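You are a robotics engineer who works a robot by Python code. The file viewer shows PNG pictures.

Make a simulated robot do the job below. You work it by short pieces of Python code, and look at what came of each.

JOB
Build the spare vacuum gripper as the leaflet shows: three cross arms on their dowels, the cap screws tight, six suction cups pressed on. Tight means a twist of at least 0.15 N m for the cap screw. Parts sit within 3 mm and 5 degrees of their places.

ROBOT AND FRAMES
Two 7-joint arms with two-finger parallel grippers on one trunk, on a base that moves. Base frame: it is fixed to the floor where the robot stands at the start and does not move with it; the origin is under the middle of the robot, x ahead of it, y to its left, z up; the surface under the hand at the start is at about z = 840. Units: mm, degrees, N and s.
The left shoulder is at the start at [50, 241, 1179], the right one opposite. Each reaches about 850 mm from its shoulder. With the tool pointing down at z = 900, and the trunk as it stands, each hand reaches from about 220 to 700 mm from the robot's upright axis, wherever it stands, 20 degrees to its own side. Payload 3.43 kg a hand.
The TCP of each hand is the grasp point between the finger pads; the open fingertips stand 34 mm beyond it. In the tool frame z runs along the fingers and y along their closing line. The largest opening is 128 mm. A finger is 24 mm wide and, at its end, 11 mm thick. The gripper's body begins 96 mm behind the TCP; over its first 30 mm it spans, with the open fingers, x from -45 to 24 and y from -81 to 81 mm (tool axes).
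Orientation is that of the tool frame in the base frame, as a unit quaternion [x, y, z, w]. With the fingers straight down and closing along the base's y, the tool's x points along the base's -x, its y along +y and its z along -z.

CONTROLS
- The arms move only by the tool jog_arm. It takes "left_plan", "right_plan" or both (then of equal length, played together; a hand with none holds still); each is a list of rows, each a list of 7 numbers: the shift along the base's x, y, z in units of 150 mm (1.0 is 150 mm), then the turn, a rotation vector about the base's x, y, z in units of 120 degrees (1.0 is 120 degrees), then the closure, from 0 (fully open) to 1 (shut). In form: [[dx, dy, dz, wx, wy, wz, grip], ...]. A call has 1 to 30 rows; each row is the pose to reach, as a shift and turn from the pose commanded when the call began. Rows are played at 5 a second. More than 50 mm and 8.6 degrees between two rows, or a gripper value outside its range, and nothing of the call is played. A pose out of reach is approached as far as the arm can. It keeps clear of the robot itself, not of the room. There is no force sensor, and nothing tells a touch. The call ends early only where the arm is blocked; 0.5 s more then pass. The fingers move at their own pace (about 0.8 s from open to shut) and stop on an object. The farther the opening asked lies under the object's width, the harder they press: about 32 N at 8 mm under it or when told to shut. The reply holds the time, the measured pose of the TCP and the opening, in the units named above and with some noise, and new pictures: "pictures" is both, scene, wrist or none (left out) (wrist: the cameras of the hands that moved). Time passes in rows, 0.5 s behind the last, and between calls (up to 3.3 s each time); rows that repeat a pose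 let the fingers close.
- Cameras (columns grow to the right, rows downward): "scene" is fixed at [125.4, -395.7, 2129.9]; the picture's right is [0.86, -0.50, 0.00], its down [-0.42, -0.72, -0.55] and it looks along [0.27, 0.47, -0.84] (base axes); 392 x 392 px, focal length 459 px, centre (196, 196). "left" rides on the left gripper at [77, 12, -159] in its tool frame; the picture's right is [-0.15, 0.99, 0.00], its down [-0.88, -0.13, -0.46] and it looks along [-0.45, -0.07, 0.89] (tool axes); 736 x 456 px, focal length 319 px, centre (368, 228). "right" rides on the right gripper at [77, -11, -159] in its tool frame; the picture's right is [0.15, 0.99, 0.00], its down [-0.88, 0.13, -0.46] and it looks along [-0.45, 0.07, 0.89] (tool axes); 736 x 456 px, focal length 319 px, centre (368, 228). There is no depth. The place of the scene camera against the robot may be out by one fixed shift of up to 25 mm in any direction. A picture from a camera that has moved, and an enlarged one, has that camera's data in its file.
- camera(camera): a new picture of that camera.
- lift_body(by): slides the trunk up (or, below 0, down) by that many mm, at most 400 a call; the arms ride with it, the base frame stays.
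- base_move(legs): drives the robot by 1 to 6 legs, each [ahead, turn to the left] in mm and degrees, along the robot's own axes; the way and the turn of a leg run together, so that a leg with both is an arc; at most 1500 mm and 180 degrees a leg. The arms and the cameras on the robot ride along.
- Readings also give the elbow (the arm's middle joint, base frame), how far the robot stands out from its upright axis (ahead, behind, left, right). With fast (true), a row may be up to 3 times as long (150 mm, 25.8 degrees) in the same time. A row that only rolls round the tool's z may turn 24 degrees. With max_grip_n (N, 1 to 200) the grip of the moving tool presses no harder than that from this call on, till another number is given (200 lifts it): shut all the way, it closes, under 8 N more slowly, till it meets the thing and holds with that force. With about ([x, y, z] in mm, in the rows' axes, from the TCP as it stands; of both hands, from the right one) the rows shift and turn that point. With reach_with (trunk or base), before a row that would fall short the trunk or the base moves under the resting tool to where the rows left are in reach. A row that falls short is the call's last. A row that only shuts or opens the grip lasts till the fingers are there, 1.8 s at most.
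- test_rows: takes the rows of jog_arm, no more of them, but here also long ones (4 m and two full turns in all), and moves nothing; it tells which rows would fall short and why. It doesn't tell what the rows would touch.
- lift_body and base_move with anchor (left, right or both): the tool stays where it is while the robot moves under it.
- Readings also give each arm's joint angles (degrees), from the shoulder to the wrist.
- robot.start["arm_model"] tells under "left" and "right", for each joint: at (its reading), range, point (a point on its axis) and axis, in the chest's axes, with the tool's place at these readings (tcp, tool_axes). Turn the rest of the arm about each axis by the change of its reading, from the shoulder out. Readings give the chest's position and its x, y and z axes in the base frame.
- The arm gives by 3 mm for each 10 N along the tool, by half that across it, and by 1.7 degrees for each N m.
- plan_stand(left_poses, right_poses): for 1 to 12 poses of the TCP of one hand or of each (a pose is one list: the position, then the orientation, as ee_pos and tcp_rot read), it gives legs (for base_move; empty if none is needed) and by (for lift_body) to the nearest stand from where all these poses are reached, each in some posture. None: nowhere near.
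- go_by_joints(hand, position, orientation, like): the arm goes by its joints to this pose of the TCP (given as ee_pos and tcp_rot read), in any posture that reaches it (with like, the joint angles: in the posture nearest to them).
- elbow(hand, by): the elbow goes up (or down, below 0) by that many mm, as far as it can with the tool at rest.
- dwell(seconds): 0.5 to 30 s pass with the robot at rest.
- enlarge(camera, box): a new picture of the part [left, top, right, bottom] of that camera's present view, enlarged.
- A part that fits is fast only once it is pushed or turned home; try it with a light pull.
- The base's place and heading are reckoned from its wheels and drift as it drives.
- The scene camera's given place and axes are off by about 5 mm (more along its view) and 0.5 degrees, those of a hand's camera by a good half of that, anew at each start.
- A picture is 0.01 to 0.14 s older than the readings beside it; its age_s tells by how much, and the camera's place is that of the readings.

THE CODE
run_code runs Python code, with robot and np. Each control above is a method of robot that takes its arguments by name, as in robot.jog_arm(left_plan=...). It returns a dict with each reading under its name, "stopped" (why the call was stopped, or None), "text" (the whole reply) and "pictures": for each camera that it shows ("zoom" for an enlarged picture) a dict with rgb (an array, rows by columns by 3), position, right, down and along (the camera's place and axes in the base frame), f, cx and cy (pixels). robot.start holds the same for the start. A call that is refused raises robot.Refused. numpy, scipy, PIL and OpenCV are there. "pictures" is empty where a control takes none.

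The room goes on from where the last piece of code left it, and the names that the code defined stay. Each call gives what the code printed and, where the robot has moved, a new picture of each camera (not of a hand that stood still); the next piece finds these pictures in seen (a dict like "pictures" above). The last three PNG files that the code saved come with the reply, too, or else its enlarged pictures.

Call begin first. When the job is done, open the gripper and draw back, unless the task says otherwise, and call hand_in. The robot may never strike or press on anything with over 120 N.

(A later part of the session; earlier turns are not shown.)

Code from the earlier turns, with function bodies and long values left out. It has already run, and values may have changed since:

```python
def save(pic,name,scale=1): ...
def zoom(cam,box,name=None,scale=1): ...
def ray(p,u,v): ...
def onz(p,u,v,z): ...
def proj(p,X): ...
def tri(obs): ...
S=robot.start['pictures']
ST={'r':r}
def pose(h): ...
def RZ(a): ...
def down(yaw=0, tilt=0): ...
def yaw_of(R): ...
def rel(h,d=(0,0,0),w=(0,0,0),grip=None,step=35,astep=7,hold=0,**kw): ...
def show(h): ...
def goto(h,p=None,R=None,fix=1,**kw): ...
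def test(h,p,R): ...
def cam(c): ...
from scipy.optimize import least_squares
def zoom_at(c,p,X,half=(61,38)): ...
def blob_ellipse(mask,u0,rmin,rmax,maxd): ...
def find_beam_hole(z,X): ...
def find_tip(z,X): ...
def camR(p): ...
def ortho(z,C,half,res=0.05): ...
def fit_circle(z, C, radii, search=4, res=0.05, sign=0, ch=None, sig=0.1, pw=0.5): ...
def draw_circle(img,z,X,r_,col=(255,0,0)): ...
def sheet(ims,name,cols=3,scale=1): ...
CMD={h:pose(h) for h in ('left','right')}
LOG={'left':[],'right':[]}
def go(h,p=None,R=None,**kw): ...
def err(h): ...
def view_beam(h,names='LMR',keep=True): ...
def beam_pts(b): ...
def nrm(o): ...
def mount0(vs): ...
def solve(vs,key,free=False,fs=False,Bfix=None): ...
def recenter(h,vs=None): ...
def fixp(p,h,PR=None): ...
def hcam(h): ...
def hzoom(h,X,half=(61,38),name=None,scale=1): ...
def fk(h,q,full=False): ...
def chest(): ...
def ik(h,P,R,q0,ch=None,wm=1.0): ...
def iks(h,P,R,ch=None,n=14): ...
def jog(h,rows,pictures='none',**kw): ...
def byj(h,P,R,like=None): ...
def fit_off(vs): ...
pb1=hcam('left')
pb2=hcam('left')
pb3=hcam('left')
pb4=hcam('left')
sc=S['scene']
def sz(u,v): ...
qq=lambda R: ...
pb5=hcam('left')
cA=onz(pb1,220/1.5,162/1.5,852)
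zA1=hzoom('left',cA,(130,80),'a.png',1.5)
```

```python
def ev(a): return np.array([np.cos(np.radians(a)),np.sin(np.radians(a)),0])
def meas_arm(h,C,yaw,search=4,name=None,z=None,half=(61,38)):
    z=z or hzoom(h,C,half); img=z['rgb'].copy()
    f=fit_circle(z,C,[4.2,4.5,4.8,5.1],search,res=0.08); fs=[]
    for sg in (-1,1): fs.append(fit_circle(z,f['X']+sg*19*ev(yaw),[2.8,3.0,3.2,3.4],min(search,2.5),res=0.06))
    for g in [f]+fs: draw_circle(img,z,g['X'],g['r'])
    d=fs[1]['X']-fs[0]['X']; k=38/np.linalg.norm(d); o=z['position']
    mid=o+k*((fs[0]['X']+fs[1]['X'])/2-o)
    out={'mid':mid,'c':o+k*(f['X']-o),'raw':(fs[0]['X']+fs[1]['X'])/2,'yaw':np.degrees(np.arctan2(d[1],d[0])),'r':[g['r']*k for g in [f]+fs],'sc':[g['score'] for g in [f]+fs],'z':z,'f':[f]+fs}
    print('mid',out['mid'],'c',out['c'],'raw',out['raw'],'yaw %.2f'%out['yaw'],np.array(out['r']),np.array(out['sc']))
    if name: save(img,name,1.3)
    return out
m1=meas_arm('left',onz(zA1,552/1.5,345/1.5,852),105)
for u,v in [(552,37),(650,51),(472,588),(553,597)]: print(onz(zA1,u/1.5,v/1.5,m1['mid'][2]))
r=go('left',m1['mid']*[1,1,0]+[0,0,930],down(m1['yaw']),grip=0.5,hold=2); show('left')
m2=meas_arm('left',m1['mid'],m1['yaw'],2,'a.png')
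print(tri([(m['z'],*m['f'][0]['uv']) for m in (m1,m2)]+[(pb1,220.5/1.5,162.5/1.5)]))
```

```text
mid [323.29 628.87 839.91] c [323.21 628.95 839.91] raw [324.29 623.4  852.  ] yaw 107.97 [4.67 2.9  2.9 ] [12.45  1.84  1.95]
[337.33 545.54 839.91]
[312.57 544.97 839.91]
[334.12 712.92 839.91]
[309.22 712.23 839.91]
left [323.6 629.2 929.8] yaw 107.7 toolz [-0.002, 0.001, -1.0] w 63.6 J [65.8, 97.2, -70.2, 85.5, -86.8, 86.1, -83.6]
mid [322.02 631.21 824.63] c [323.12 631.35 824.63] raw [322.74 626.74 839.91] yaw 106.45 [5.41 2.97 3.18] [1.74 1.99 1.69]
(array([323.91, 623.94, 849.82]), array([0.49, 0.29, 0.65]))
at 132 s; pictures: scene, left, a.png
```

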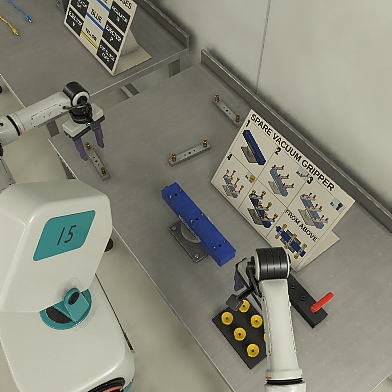

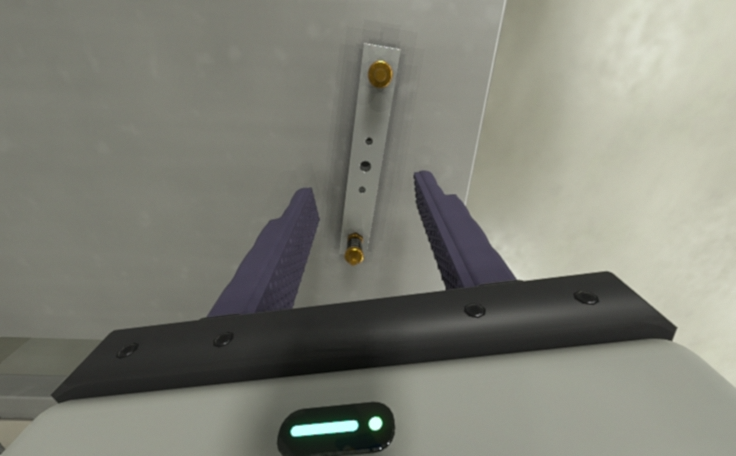

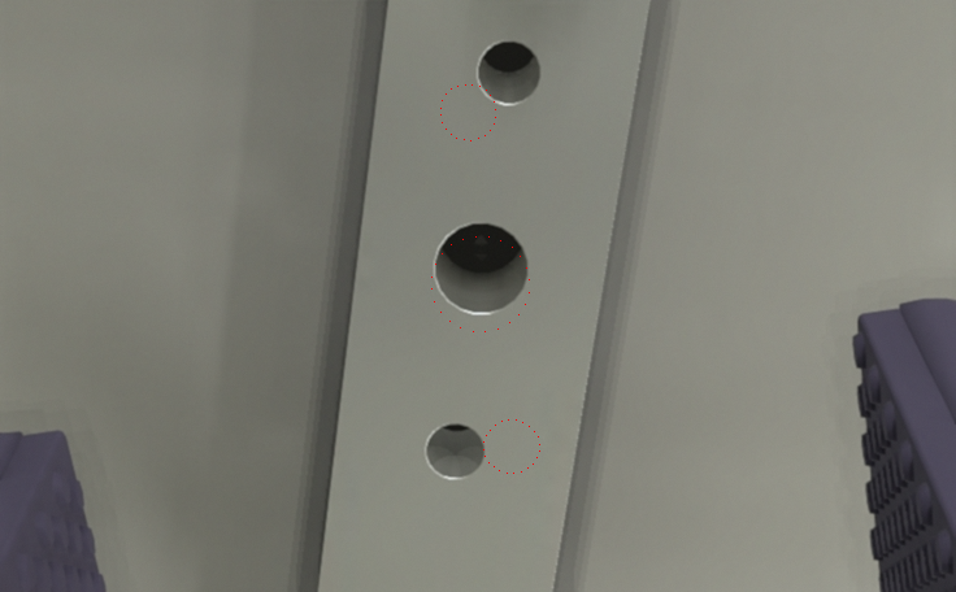

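```python
m1=meas_arm('left',np.array([324.3,623.4,852]),91,z=m1['z'])
m2=meas_arm('left',np.array([324.3,623.4,852]),91,z=m2['z'],name='a.png')
r=go('left',[324.3,623.4,930],down(91),hold=2); show('left')
m3=meas_arm('left',np.array([324.3,623.4,852]),91,name='b.png')
print(tri([(m['z'],*m['f'][0]['uv']) for m in (m1,m2,m3)]+[(pb1,220.5/1.5,162.5/1.5)]))
for u,v in [(552,37),(650,51),(472,588),(553,597)]: print(onz(zA1,u/1.5,v/1.5,852))
```

```text
mid [324.52 621.94 855.43] c [324.49 621.92 855.43] raw [324.24 623.49 852.  ] yaw 91.12 [4.45 2.77 2.77] [12.45 11.63 14.56]
mid [324.59 620.96 854.65] c [324.55 620.95 854.65] raw [324.47 621.72 852.  ] yaw 91.24 [4.45 2.77 2.77] [14.62 13.77 12.48]
left [323.9 622.6 930. ] yaw 91.1 toolz [-0.0, 0.003, -1.0] w 63.6 J [65.1, 97.4, -69.6, 86.9, -86.8, 85.9, -99.0]
mid [324.55 621.08 854.81] c [324.53 621.08 854.81] raw [324.69 621.95 852.  ] yaw 90.94 [4.45 2.77 2.77] [13.95 13.07 11.34]
(array([324.5 , 621.43, 854.09]), array([1.  , 0.31, 0.14, 0.58]))
[337.83 543.02 852.  ]
[313.94 542.47 852.  ]
[334.73 704.47 852.  ]
[310.71 703.8  852.  ]
at 133 s; pictures: scene, left, a.png, b.png
```

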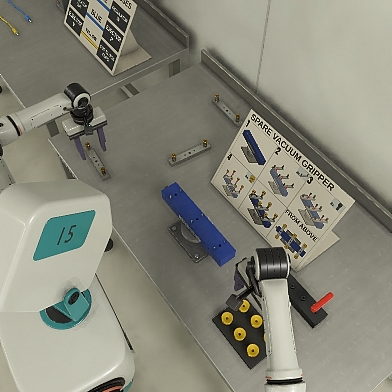

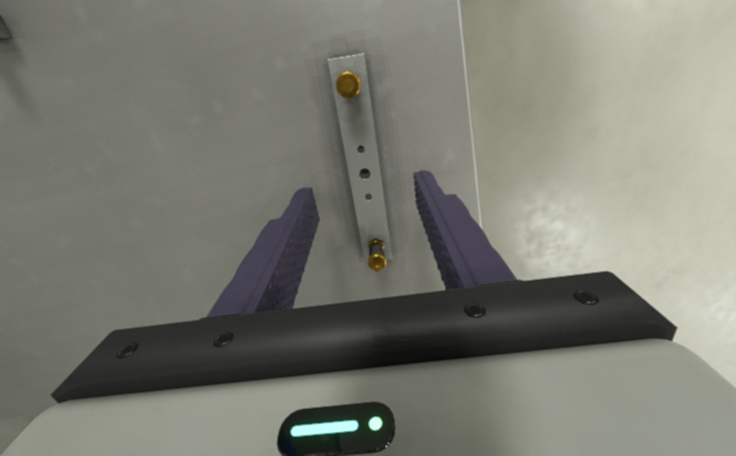

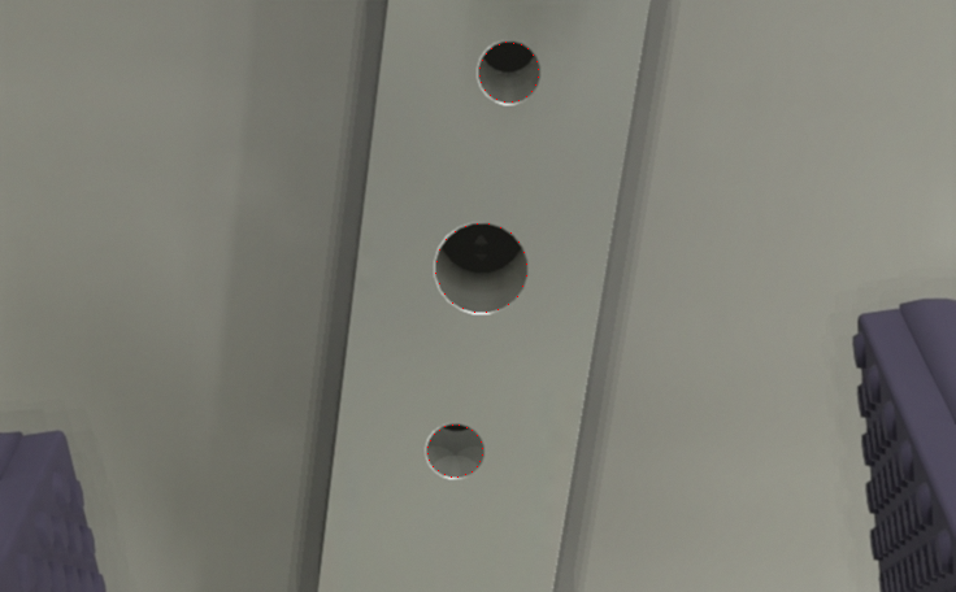

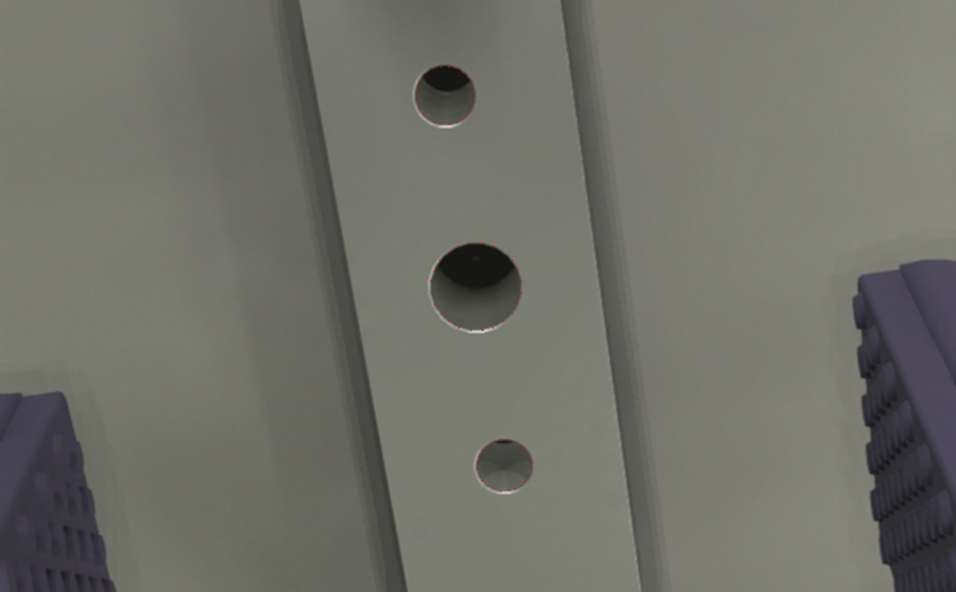

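```python
r=go('left',[324.55,621.1,900],down(91),grip=0.65,hold=2)
r=go('left',[324.55,621.1,877.5],down(91),step=8,hold=1); show('left'); print(err('left'))
m4=meas_arm('left',np.array([324.5,621.1,854.7]),91,2,name='a.png')
```

```text
left [324.6 622.  876.6] yaw 91.1 toolz [-0.001, 0.001, -1.0] w 44.9 J [60.6, 96.1, -74.6, 86.5, -86.2, 76.5, -98.5]
[ 0.05  0.9  -0.9   0.08  0.08  0.13]
mid [325.04 621.89 855.35] c [324.99 621.88 855.35] raw [325.08 622.16 854.7 ] yaw 90.92 [4.48 2.79 2.79] [13.54 11.12 12.49]
at 135 s; pictures: scene, left, a.png
```

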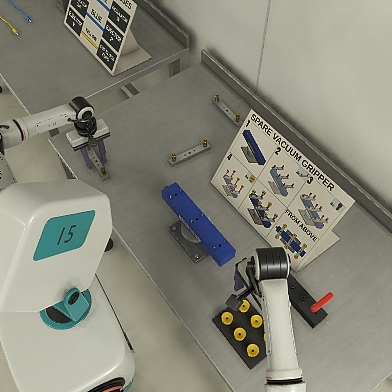

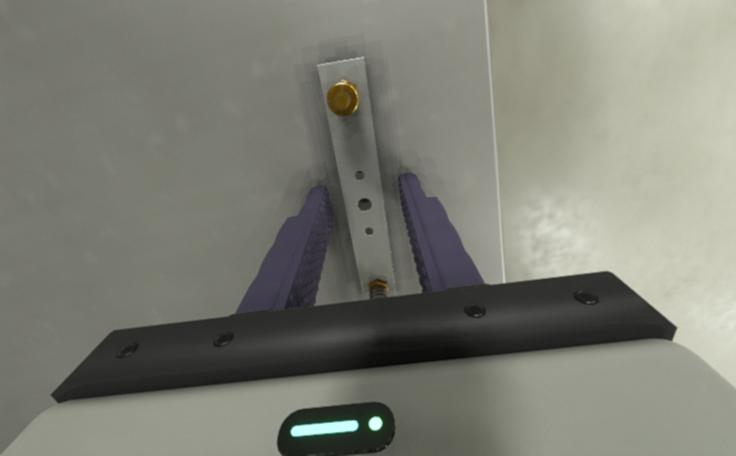

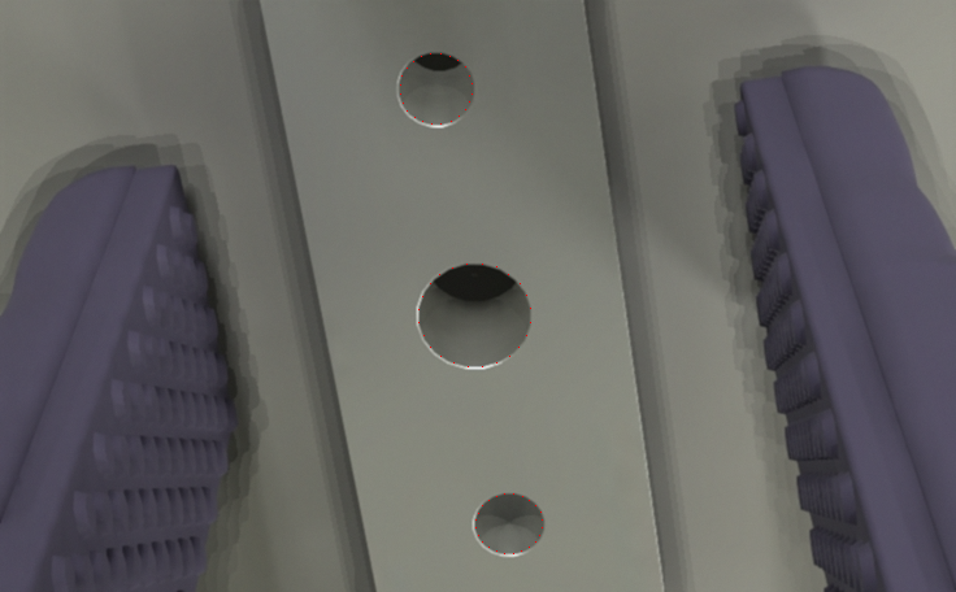

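```python
r=rel('left',[0.4,0.6,0])
r=rel('left',grip=0.79,hold=1); r=rel('left',grip=1.0,hold=3); show('left')
r=rel('left',[0,0,20],step=7); r=rel('left',[0,0,100],step=25,hold=2); show('left')
def inhand(h,X): P,R=CMD[h]; return R.inv().apply(np.array(X)-P)
def held_arm(h='left',name='a.png',depth=22.5):
    P,R=CMD[h]; m=meas_arm(h,P+R.apply([0,0,depth]),yaw_of(R),2,name=name)
    print('in hand',inhand(h,m['mid']),inhand(h,m['c']),'dyaw',m['yaw']-yaw_of(R)); return m
m=held_arm()
```

```text
left [323.3 622.1 877. ] yaw 91.1 toolz [-0.0, 0.003, -1.0] w 23.3 J [60.6, 96.1, -74.5, 86.3, -86.2, 76.5, -98.7]
left [324.9 621.4 997.9] yaw 91.1 toolz [-0.001, 0.001, -1.0] w 23.3 J [68.7, 96.5, -59.4, 86.0, -88.4, 99.5, -98.6]
mid [325.09 622.02 974.21] c [325.02 621.89 974.21] raw [325.04 621.7  975.  ] yaw 90.93 [4.52 3.01 2.81] [ 8.51  7.34 12.73]
in hand [-0.32 -0.14 23.29] [-0.19 -0.07 23.29] dyaw -0.07109810123021987
at 140 s; pictures: scene, left, a.png
```

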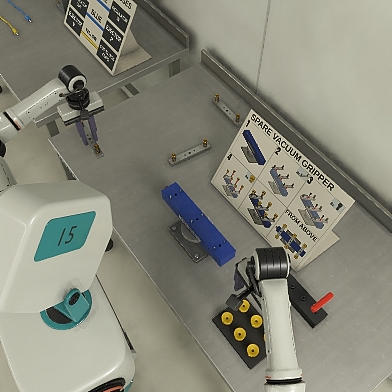

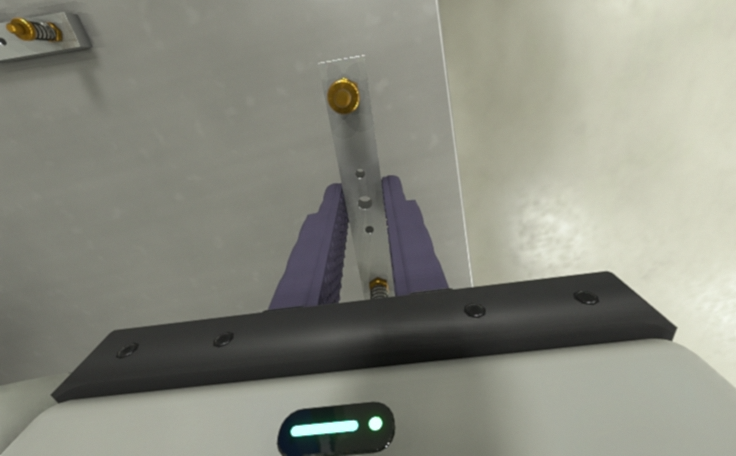

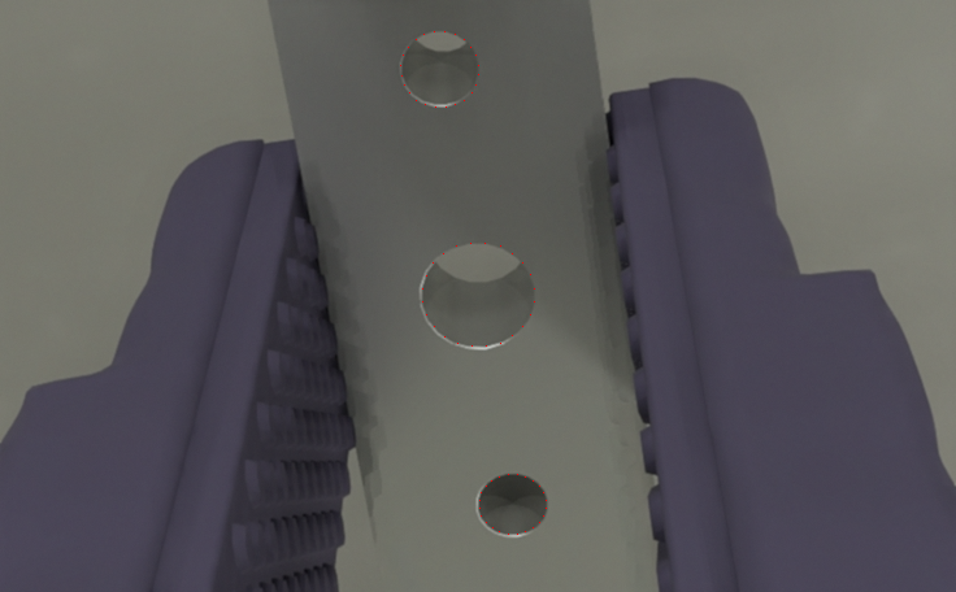

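```python
def meas_arm(h,C,yaw,search=4,name=None,z=None,half=(61,38),quiet=False):
    z=z or hzoom(h,C,half); img=z['rgb'].copy()
    f=fit_circle(z,C,[4.45,4.55],search,res=0.06); fs=[]
    for sg in (-1,1): fs.append(fit_circle(z,f['X']+sg*19*ev(yaw),[2.8],min(search,2.5),res=0.05))
    for g in [f]+fs: draw_circle(img,z,g['X'],g['r'])
    d=fs[1]['X']-fs[0]['X']; k=38/np.linalg.norm(d); o=z['position']
    mid=o+k*((fs[0]['X']+fs[1]['X'])/2-o)
    out={'mid':mid,'c':o+k*(f['X']-o),'raw':(fs[0]['X']+fs[1]['X'])/2,'yaw':np.degrees(np.arctan2(d[1],d[0])),'sc':[g['score'] for g in [f]+fs],'z':z,'f':[f]+fs}
    if not quiet: print('mid',out['mid'],'c',out['c'],'raw',out['raw'],'yaw %.2f'%out['yaw'],np.array(out['sc']))
    if name: save(img,name,1.3)
    return out
def beam_obs(h,names,B,search=3,name=None):
    pts=beam_pts(B); obs={}; ims=[]
    for n in names:
        z=hzoom(h,pts[n]); img=z['rgb'].copy()
        f=fit_circle(z,pts[n],[4.1,4.25],search,res=0.06,ch=[0,0,1])
        if f['score']>9: obs[n]=f; draw_circle(img,z,f['X'],f['r'])
        for s_ in '-+':
            g=fit_circle(z,pts[n+s_]+(f['X']-pts[n] if f['score']>9 else 0),[1.5],0.8,res=0.05,ch=[1,0,0])
            if g['score']>7.5: obs[n+s_]=g; draw_circle(img,z,g['X'],g['r'])
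        ims.append(img)
    if name: sheet(ims,name,2)
    return obs
def beam_fit(obs,B,zw=0.05):
    def f(x):
        pts=beam_pts(np.r_[x,110,19,10]);out=[]
        for n,g in obs.items():
            z=g['z'];out+=list((proj(z,pts[n])-g['uv'])*np.linalg.norm(pts[n]-z['position'])/z['f'])
        return np.r_[out,zw*(x[2]-B[2])]
    s=least_squares(f,B[:4],loss='soft_l1',f_scale=0.1)
    print('beam',s.x,list(obs),'rms %.3f'%np.sqrt(np.mean(s.fun**2))); return np.r_[s.x,110,19,10]
BEAM=np.array([486.4,195.0,945.7,6.6,110,19,10])
r=go('left',[400,480,1060],down(60))
r=go('left',[480,200,1060],down(6.6))
PR_=beam_pts(BEAM)['R']
r=go('left',PR_+[0,0,60]-50*ev(96.6),down(6.6),step=25,hold=2); show('left')
m=held_arm(name='b.png')
B1=beam_fit(beam_obs('left','RM',BEAM,name='a.png'),BEAM); print(beam_pts(B1)['R'])
```

```text
left [ 504.6   36.3 1006.6] yaw 6.5 toolz [-0.002, -0.002, -1.0] w 23.3 J [96.1, 13.5, -86.5, 76.6, -85.2, 96.1, -109.9]
mid [504.73  35.93 983.18] c [504.72  35.96 983.18] raw [504.72  35.93 983.2 ] yaw 6.49 [ 9.1  10.95 15.12]
in hand [ 0.08 -0.12 22.52] [ 0.08 -0.1  22.52] dyaw -0.10987433832571991
beam [485.93 195.08 945.95   6.62] ['R', 'R-', 'R+', 'M', 'M-', 'M+'] rms 0.045
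[498.62  85.81 945.95]
at 146 s; pictures: scene, left, b.png, a.png
```

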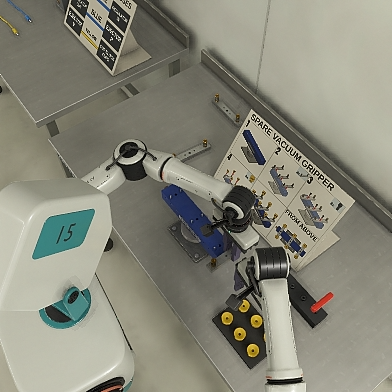

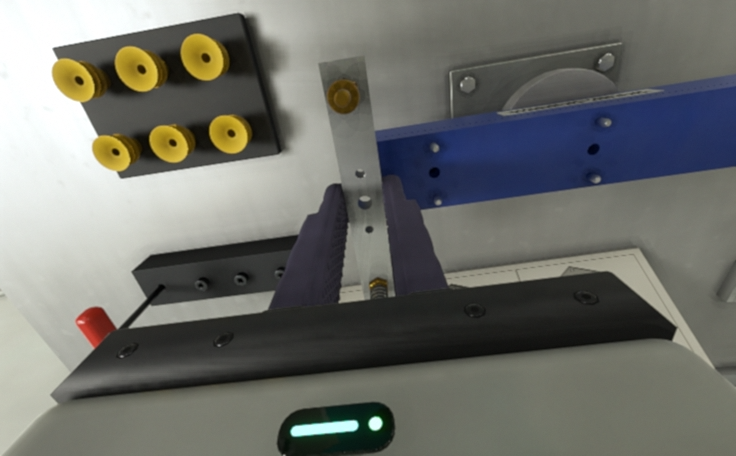

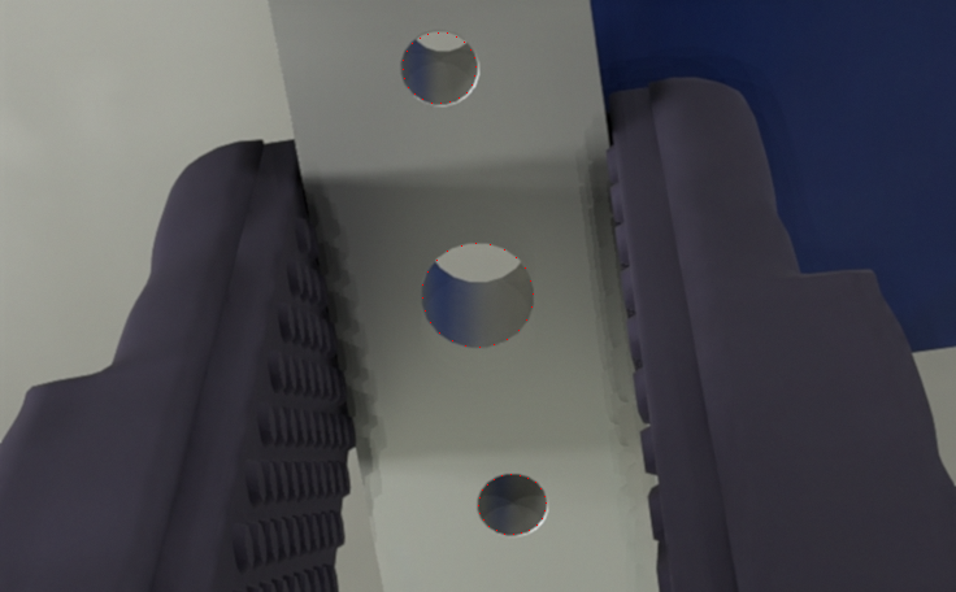

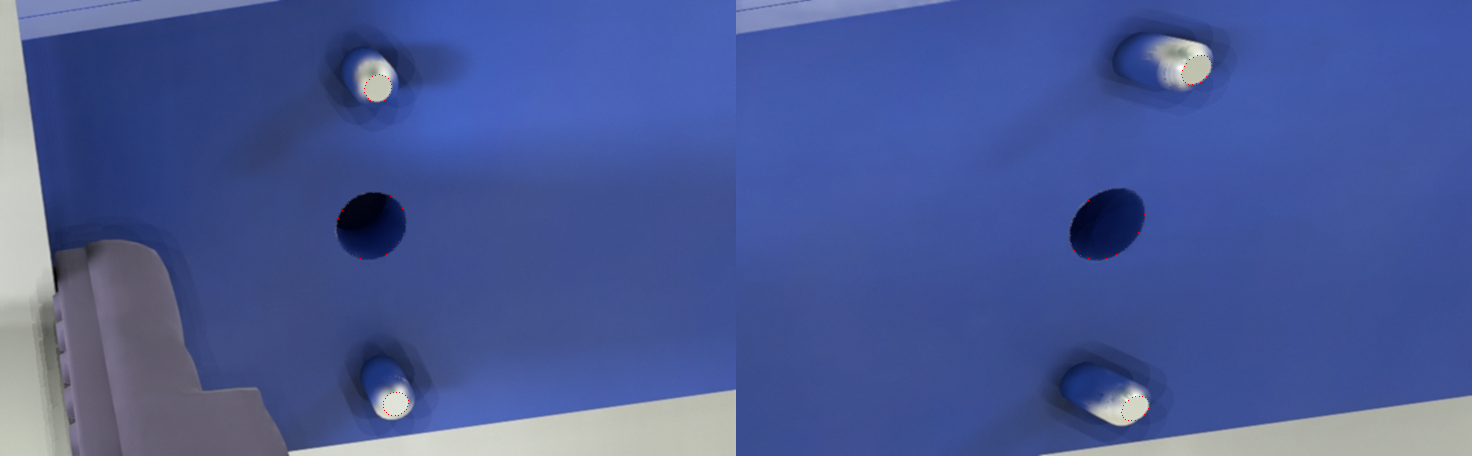

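```python
IH=np.array([0.08,-0.11,22.5]); DY=-0.1
def place_pose(B,n,gap):
    R=down(B[3]-DY); return beam_pts(B)[n]+[0,0,14+gap]-R.apply(IH),R
P,R=place_pose(B1,'R',16); r=go('left',P,R,step=12)
P,R=place_pose(B1,'R',13); r=go('left',P,R,hold=2); print(err('left'))
B2=beam_fit(beam_obs('left','M',B1,name='a.png'),B1,zw=0.3); print(beam_pts(B2)['R'],beam_pts(B2)['M']-beam_pts(B1)['M'])
```

```text
[-0.09  0.37  0.65 -0.12  0.11 -0.19]
beam [485.26 194.94 946.     6.89] ['M', 'M-', 'M+'] rms 0.019
[498.46  85.73 946.  ] [-0.67 -0.14  0.06]
at 148 s; pictures: scene, left, a.png
```

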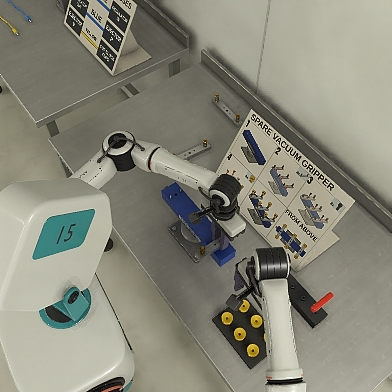

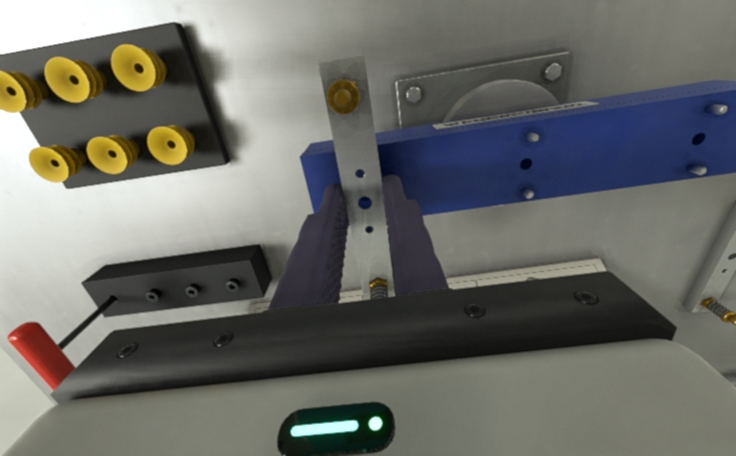

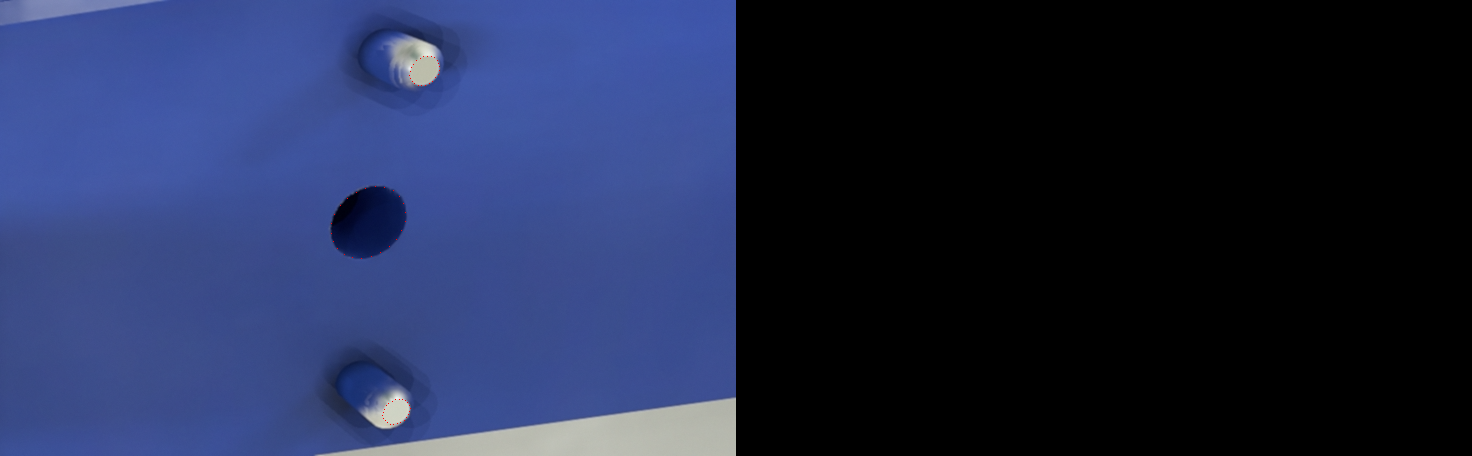

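```python
Bt=B2.copy()
for gap in (9,6,3,0.5):
    P,R=place_pose(Bt,'R',gap); r=go('left',P,R,step=1.5,hold=1)
    Bx=beam_fit(beam_obs('left','ML',B2),B2,zw=0.0); print(gap,err('left'),beam_pts(Bx)['R'])
    if Bx[2]<B2[2]-1.5: break
m=held_arm(name='b.png')
```

```text
beam [485.59 195.56 946.24   6.53] ['M', 'M-', 'M+', 'L', 'L-', 'L+'] rms 0.069
9 [ 1.68 -0.35  0.4  -0.12  0.11  0.  ] [498.1   86.27 946.24]
beam [486.05 195.17 946.09   6.55] ['M', 'M-', 'M+', 'L', 'L-', 'L+'] rms 0.058
6 [-1.62  0.25 -0.7  -0.12  0.11  0.  ] [498.59  85.89 946.09]
beam [485.84 194.98 946.46   6.53] ['M', 'M-', 'M+', 'L', 'L+'] rms 0.060
3 [ 1.08  0.05  0.4  -0.01  0.11  0.  ] [498.35  85.7  946.46]
beam [485.71 194.89 946.46   6.53] ['M', 'M-', 'M+', 'L', 'L+'] rms 0.062
0.5 [-0.42 -0.95  0.4  -0.12  0.11  0.  ] [498.22  85.61 946.46]
mid [498.41  85.72 960.59] c [498.46  85.74 960.59] raw [498.45  85.72 960.5 ] yaw 6.87 [14.   15.07 16.25]
in hand [ 0.13 -0.11 22.41] [ 0.08 -0.11 22.41] dyaw -0.11776202198359353
at 151 s; pictures: scene, left, b.png
```

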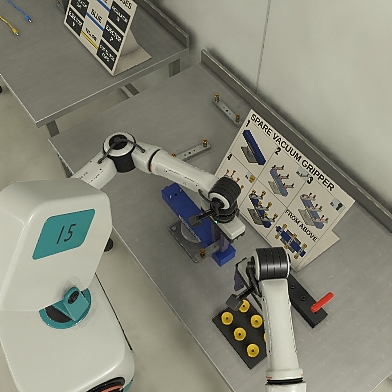

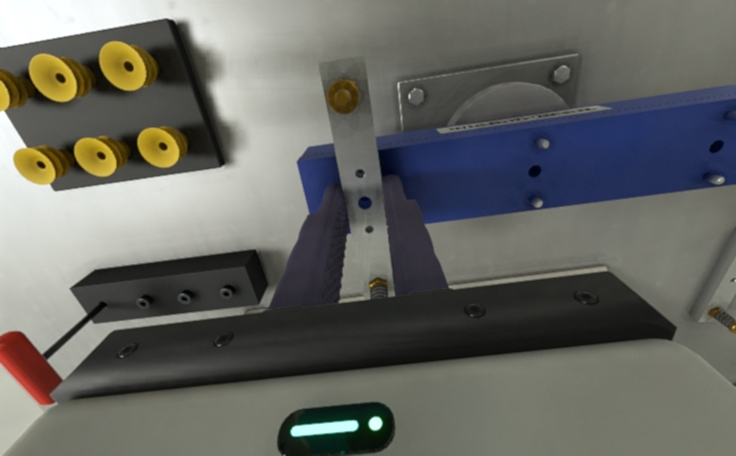

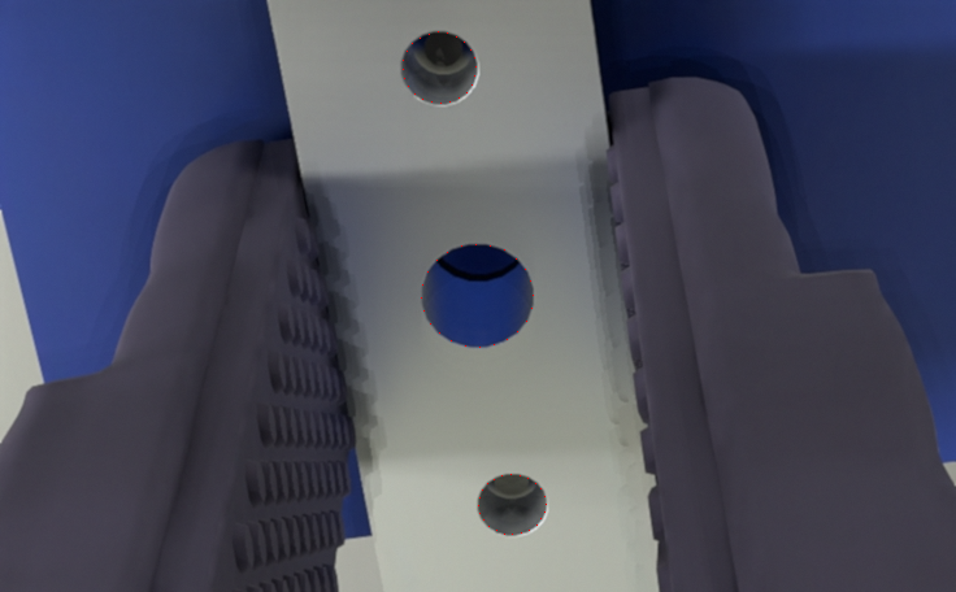

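```python
for gap in (-1.5,-4):
    P,R=place_pose(Bt,'R',gap); r=go('left',P,R,step=1.0,hold=2)
    Bx=beam_fit(beam_obs('left','ML',B2,search=4),B2,zw=0.0); print(gap,err('left'),beam_pts(Bx)['R'])
    m=held_arm(name='b.png'); print('top above beam',m['mid'][2]-Bx[2])
P,R=place_pose(Bt,'R',0); r=go('left',P,R,step=2)
r=rel('left',grip=0.65,hold=3)
r=rel('left',[0,0,70],step=15,hold=2)
mR=meas_arm('left',np.array([498.4,85.8,960.2]),6.6,2,name='a.png')
Bx=beam_fit(beam_obs('left','ML',B2,search=4),B2,zw=0.0); print(beam_pts(Bx)['R'])
```

```text
beam [485.75 195.02 945.     6.53] ['M', 'M-', 'M+', 'L', 'L+'] rms 0.036
-1.5 [ 1.08 -0.45  1.2   0.01 -0.11  0.  ] [498.27  85.73 945.  ]
mid [498.43  85.72 958.55] c [498.48  85.74 958.55] raw [498.45  85.72 958.5 ] yaw 6.88 [14.1  15.52 16.39]
in hand [ 0.11 -0.12 22.45] [ 0.06 -0.11 22.45] dyaw -0.10992471970495554
top above beam 13.556457652380118
beam [485.77 195.05 942.47   6.53] ['M', 'M-', 'M+', 'L', 'L+'] rms 0.026
-4 [ 1.08 -0.45  3.7   0.01 -0.23  0.  ] [498.28  85.77 942.47]
mid [498.42  85.73 956.05] c [498.47  85.74 956.05] raw [498.44  85.73 956.  ] yaw 6.88 [14.12 15.51 16.38]
in hand [ 0.11 -0.11 22.45] [ 0.06 -0.11 22.45] dyaw -0.11053575889587108
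top above beam 13.580396381354603
mid [498.67  86.02 959.82] c [498.65  86.01 959.82] raw [498.56  86.02 960.2 ] yaw 6.85 [16.31 15.97 16.61]
beam [486.51 194.94 946.32   6.56] ['M', 'M-', 'M+', 'L', 'L-', 'L+'] rms 0.063
[499.08  85.67 946.32]
at 157 s; pictures: scene, left, b.png, a.png
```

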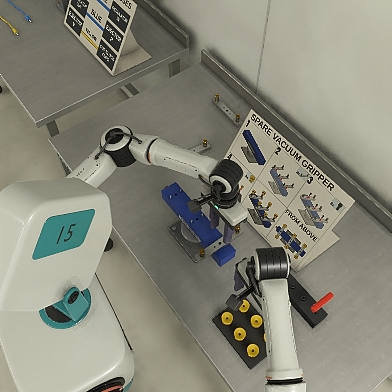

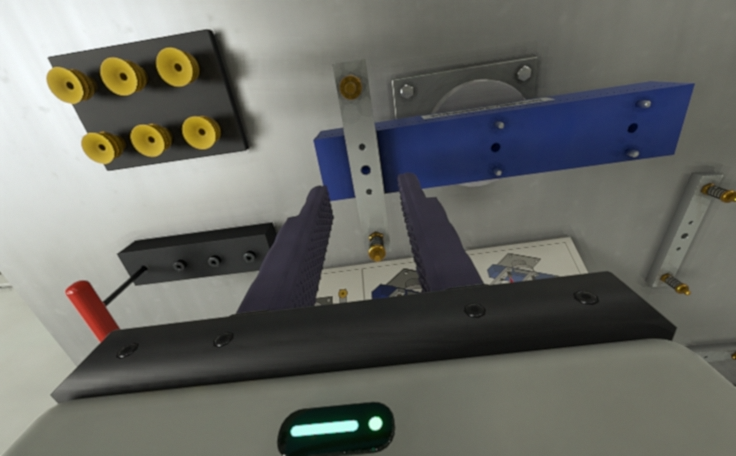

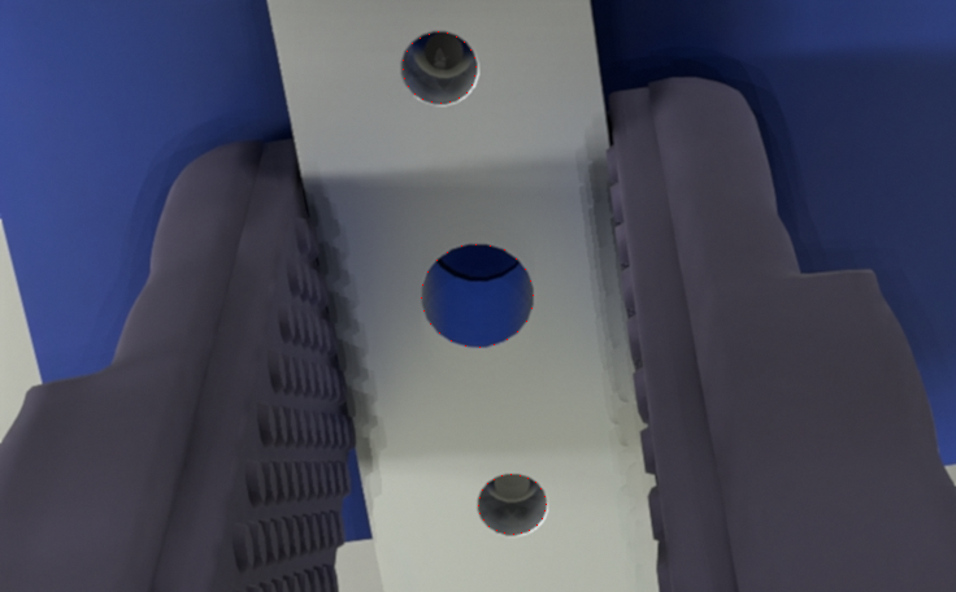

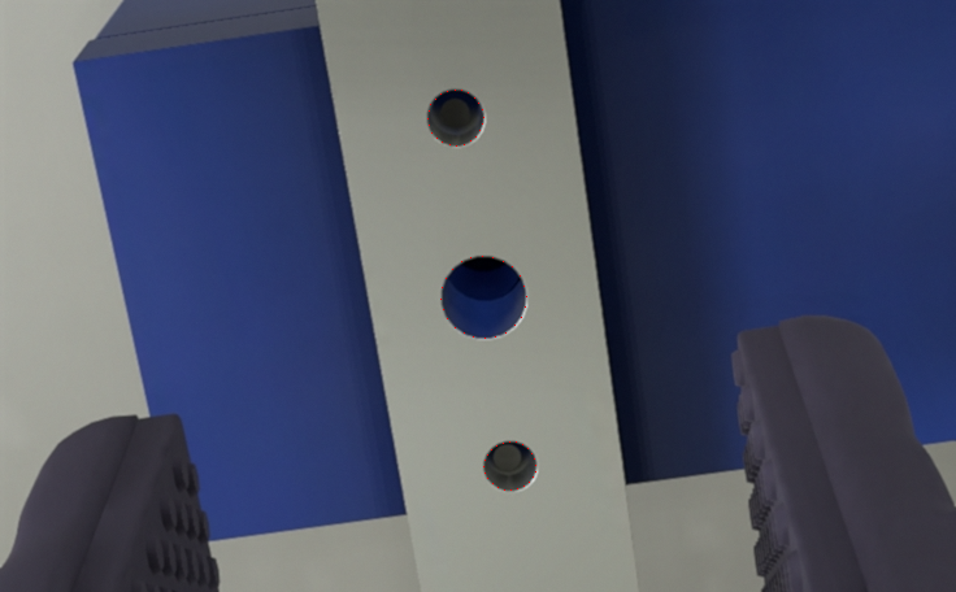

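```python
r=rel('left',[0,0,50])
r=go('left',[370,280,1100],down(30),hold=1); show('left')
r=go('right',[370,-250,1100],down(0),hold=1); show('right')
print('rack',onz(pb5,160,193,0),onz(pb5,37,165,0),onz(pb5,75,168,0),'foot',onz(pb2,720,342,0),onz(pb1,1098/1.5,527/1.5,0))
print(r['text'])
print('leaflet',tri([(sc,205+122*180/392-10,100+20*180/392),(sc,205+122*180/392-10,100+20*180/392+0.01)]) if 0 else '')
```

```text
left [ 370.   281.3 1100.9] yaw 30.1 toolz [0.001, -0.004, -1.0] w 44.6 J [114.4, 62.8, -87.6, 115.6, -68.7, 106.4, -93.7]
right [ 370.  -249.9 1099.7] yaw -0.2 toolz [0.004, 0.004, -1.0] w 128.2 J [112.3, 58.2, -85.0, 116.2, -68.3, 105.6, -118.3]
rack [-1417.29 -1065.66     0.  ] [-1705.07  -545.16     0.  ] [-1570.79  -634.79     0.  ] foot [-1852.78   518.35     0.  ] [ -529.83 -1731.66     0.  ]
time: 161.4
left_ee_pos: [370.3, 281.0, 1100.7]
left_tcp_rot: [-0.26, 0.966, -0.002, 0.0]
left_gripper_width: 44.6
left_joint angles: [114.6, 62.6, -87.4, 115.3, -68.5, 106.6, -93.6]
left_elbow: [195.1, 507.6, 1247.1]
right_ee_pos: [370.0, -249.9, 1099.7]
right_tcp_rot: [0.002, 1.0, 0.002, 0.002]
right_gripper_width: 128.2
right_joint angles: [112.3, 58.2, -85.0, 116.2, -68.3, 105.6, -118.3]
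right_elbow: [213.6, -493.3, 1246.4]
right joints allow a turn about the tool's z of: [310.0, -50.0]
trunk travel left (down, up): [-348.0, 53.0]
robot x, y, heading: [1.6, -0.4, -0.0]
stands out: [423.0, 280.0, 570.0, 557.0]
chest position: [0.0, 0.1, 1176.2]
chest axes: [[1.0, 0.0001, -0.0002], [-0.0001, 1.0, -0.0003], [0.0002, 0.0003, 1.0]]
leaflet
at 161 s; pictures: scene, right, left
```

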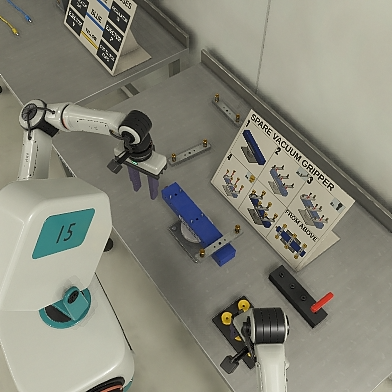

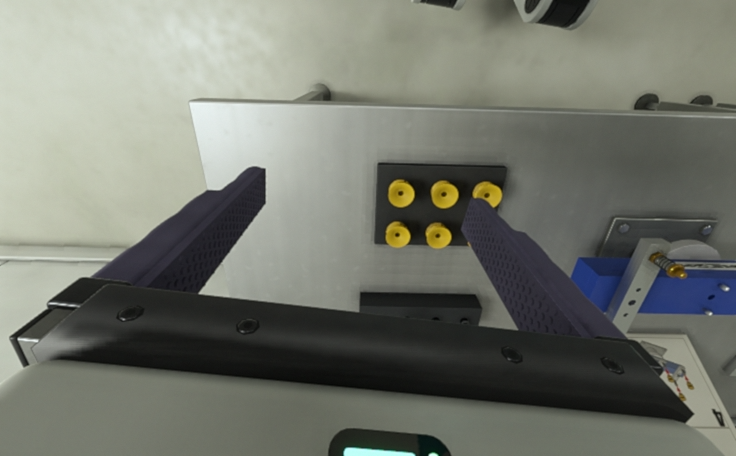

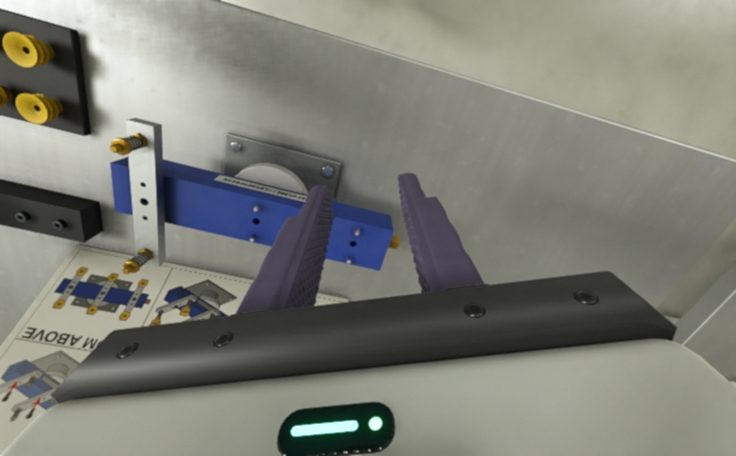

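```python
def base(legs,**kw):
    t0=ST['r']['time']
    r=robot.base_move(legs=[[float(a),float(b)] for a,b in legs],**kw); ST['r']=r
    for h in CMD: CMD[h]=pose(h); LOG[h]=[]
    print('base',r['robot x, y, heading'],'stopped',r['stopped'],'dt',r['time']-t0,r['stands out']); return r
r=base([[0,-92.5]])
r=base([[-200,0]])
print(r['text'])
```

```text
base [1.7, 0.7, -91.5] stopped None dt 4.299999999999983 [424.0, 280.0, 570.0, 556.0]
base [5.3, 194.5, -91.3] stopped None dt 1.9000000000000057 [424.0, 280.0, 569.0, 556.0]
time: 167.6
left_ee_pos: [276.2, -177.7, 1100.7]
left_tcp_rot: [0.509, 0.861, 0.0, -0.002]
left_gripper_width: 44.6
left_joint angles: [114.5, 62.4, -87.4, 115.1, -68.5, 106.7, -93.7]
left_elbow: [505.8, -9.7, 1245.1]
right_ee_pos: [-254.0, -164.1, 1097.4]
right_tcp_rot: [0.718, 0.697, 0.0, 0.001]
right_gripper_width: 128.2
right_joint angles: [112.3, 58.1, -85.0, 116.0, -68.2, 105.7, -118.2]
right_elbow: [-494.9, -2.4, 1247.3]
trunk travel left (down, up): [-347.0, 54.0]
robot x, y, heading: [5.3, 194.5, -91.3]
stands out: [424.0, 280.0, 569.0, 556.0]
chest position: [5.9, 199.3, 1176.0]
chest axes: [[-0.0249, -0.9997, 0.0003], [0.9997, -0.0249, 0.0], [0.0, 0.0003, 1.0]]
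at 168 s; pictures: scene, right, left
```

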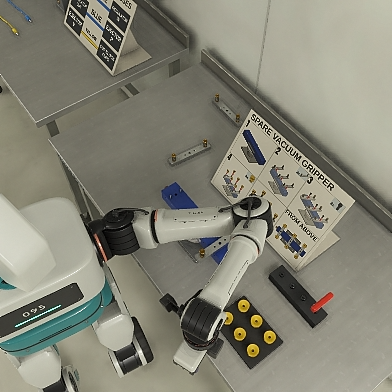

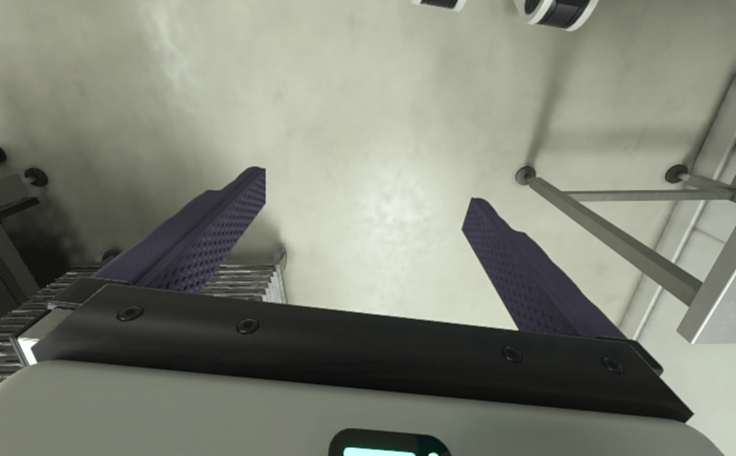

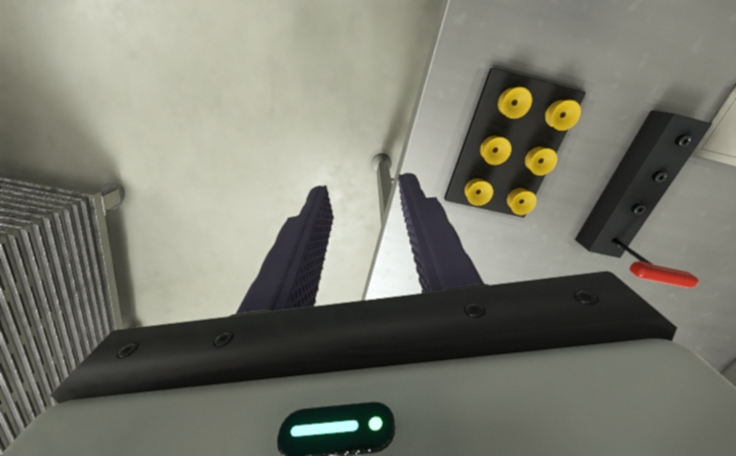

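```python
r=base([[0,-3.5],[-230,0]])
print(r['chest position'],r['chest axes'])
zoom('scene',[0,130,130,280],'a.png',2)
```

```text
base [27.6, 428.3, -94.9] stopped None dt 2.5 [424.0, 280.0, 569.0, 556.0]
[26.3, 426.4, 1176.0] [[-0.0878, -0.9961, 0.0003], [0.9961, -0.0878, 0.0], [0.0, 0.0003, 1.0]]
at 170 s; pictures: scene, right, left, a.png
```

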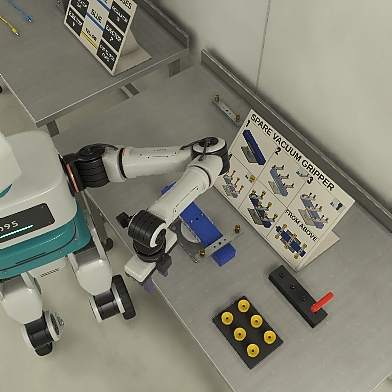

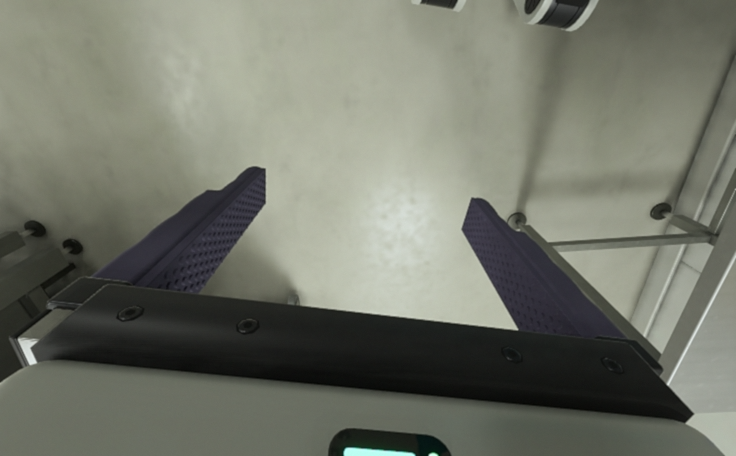

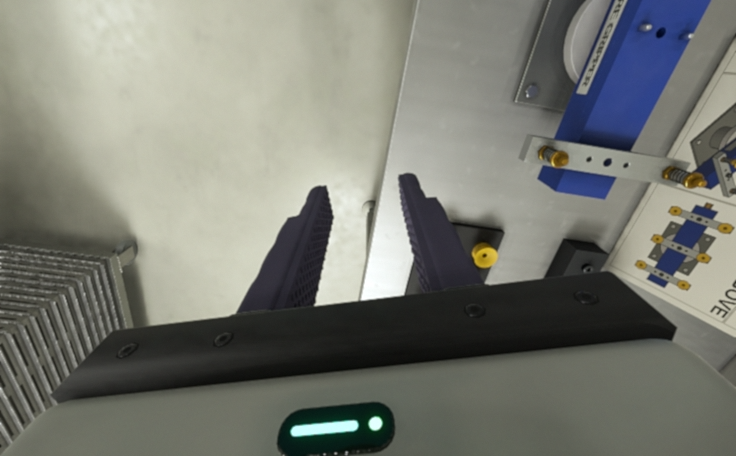

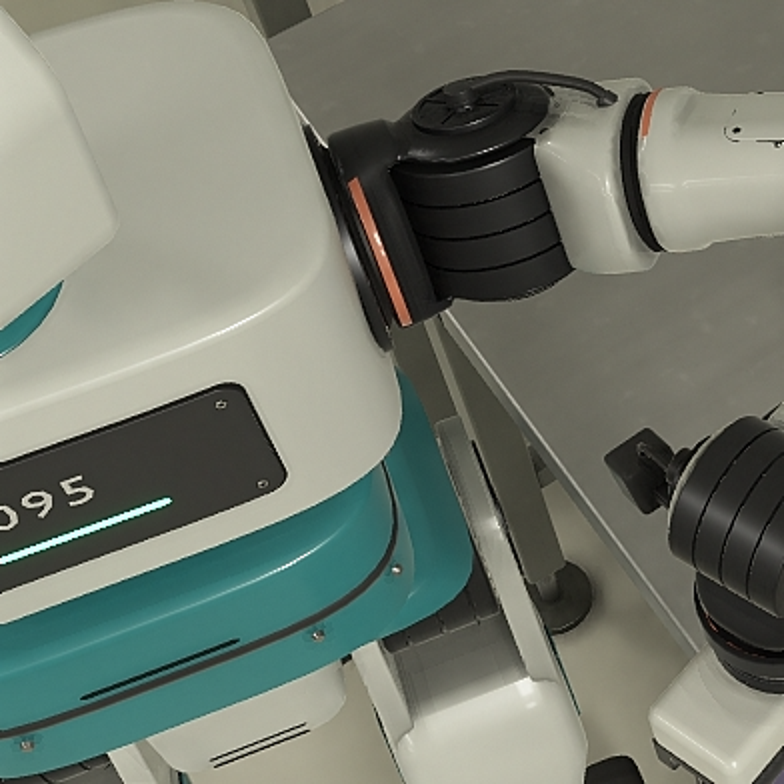

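```python
p=hcam('left'); print(onz(p,608.5,161.5,960),onz(p,661,32,946),'edge',onz(p,417,0,840),onz(p,360,300,840))
r=base([[0,19]])
p=hcam('left'); save(p,'a.png',1.5)
print(chest()[0],ST['r']['left_joint angles'])
for P,yw in [((850,598,877),95),((850,598,877),-85),((780,598,1000),-85),((780,598,1000),95),((629,491,877),1)]:
    print(P,yw)
    for o in iks('left',P,down(yw)): print('   ',o[0].round(0),round(o[2]),(chest()[1].apply(fk('left',o[0],True)[2][3])+chest()[0]).round(0))
```

```text
[498.18  95.37 960.  ] [483.97 203.5  946.  ] edge [286.02 184.66 840.  ] [ 339.99 -231.51  840.  ]
base [24.2, 424.2, -76.2] stopped None dt 1.700000000000017 [424.0, 280.0, 570.0, 556.0]
[  26.6  426.5 1176. ] [114.4, 62.4, -87.4, 115.1, -68.6, 106.7, -93.7]
(850, 598, 877) 95
    [ 124.   83.  107.   26.   40.   74. -109.] 24 [ 579.  489. 1183.]
    [  -8.   97.  -95.   26.   13.   71. -104.] 24 [ 574.  509. 1193.]
    [ 52.  76. 117.  26. -77. -87.  66.] 24 [ 578.  471. 1134.]
    [ -44.   72.   78.   26. -124.   92.  -90.] 22 [ 552.  557. 1116.]
    [ -39.   97.  -80.   26. -150.  -72.   73.] 14 [ 577.  496. 1187.]
(850, 598, 877) -85
    [123.  83. 108.  26.  41.  74.  70.] 24 [ 579.  489. 1182.]
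    [ -44.   72.   78.   26. -125.   92.   90.] 22 [ 552.  557. 1116.]
    [-22.  71.  88.  26.  25. -96. -95.] 19 [ 556.  537. 1099.]
    [ -38.   97.  -80.   26. -150.  -72. -107.] 14 [ 577.  496. 1187.]
(780, 598, 1000) -85
    [127.  58.  76.  65.  65.  82.  47.] 33 [ 566.  390. 1268.]
    [ 121.   59.   76.   65. -110.  -85. -134.] 30 [ 569.  385. 1255.]
    [ -33.  125. -103.   65. -134.  -73. -126.] 22 [ 551.  418. 1312.]
    [ -65.   58.  104.   65. -119.  115.  106.] 0 [ 506.  633. 1118.]
(780, 598, 1000) 95
    [ 131.   58.   76.   65.   61.   80. -132.] 35 [ 563.  394. 1278.]
    [ 118.   59.   76.   65. -107.  -87.   46.] 28 [ 570.  383. 1248.]
    [ -35.  124. -103.   65. -132.  -74.   53.] 23 [ 553.  414. 1307.]
    [ 63. 128. -83.  65. 111. -84. 108.] 19 [ 484.  647. 1259.]
    [ 32. 129. -90.  65. -34.  69. -85.] 18 [ 495.  588. 1330.]
    [ -65.   58.  104.   65. -119.  115.  -74.] 0 [ 506.  633. 1118.]
(629, 491, 877) 1
    [106.  33. 103. 114. -94. -64. -67.] 30 [ 510.  246. 1241.]
    [112.  34. 103. 114.  82.  59. 113.] 30 [ 513.  258. 1264.]
    [  45.  135.  -94.  114.  -70.   45. -133.] 12 [ 464.  632. 1321.]
    [-27. 138. -79. 114.  44.  28. 135.] 9 [ 511.  389. 1370.]
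    [ -57.   34.   77.  114. -113.  106. -135.] 9 [ 407.  680. 1040.]
at 172 s; pictures: scene, right, left, a.png
```

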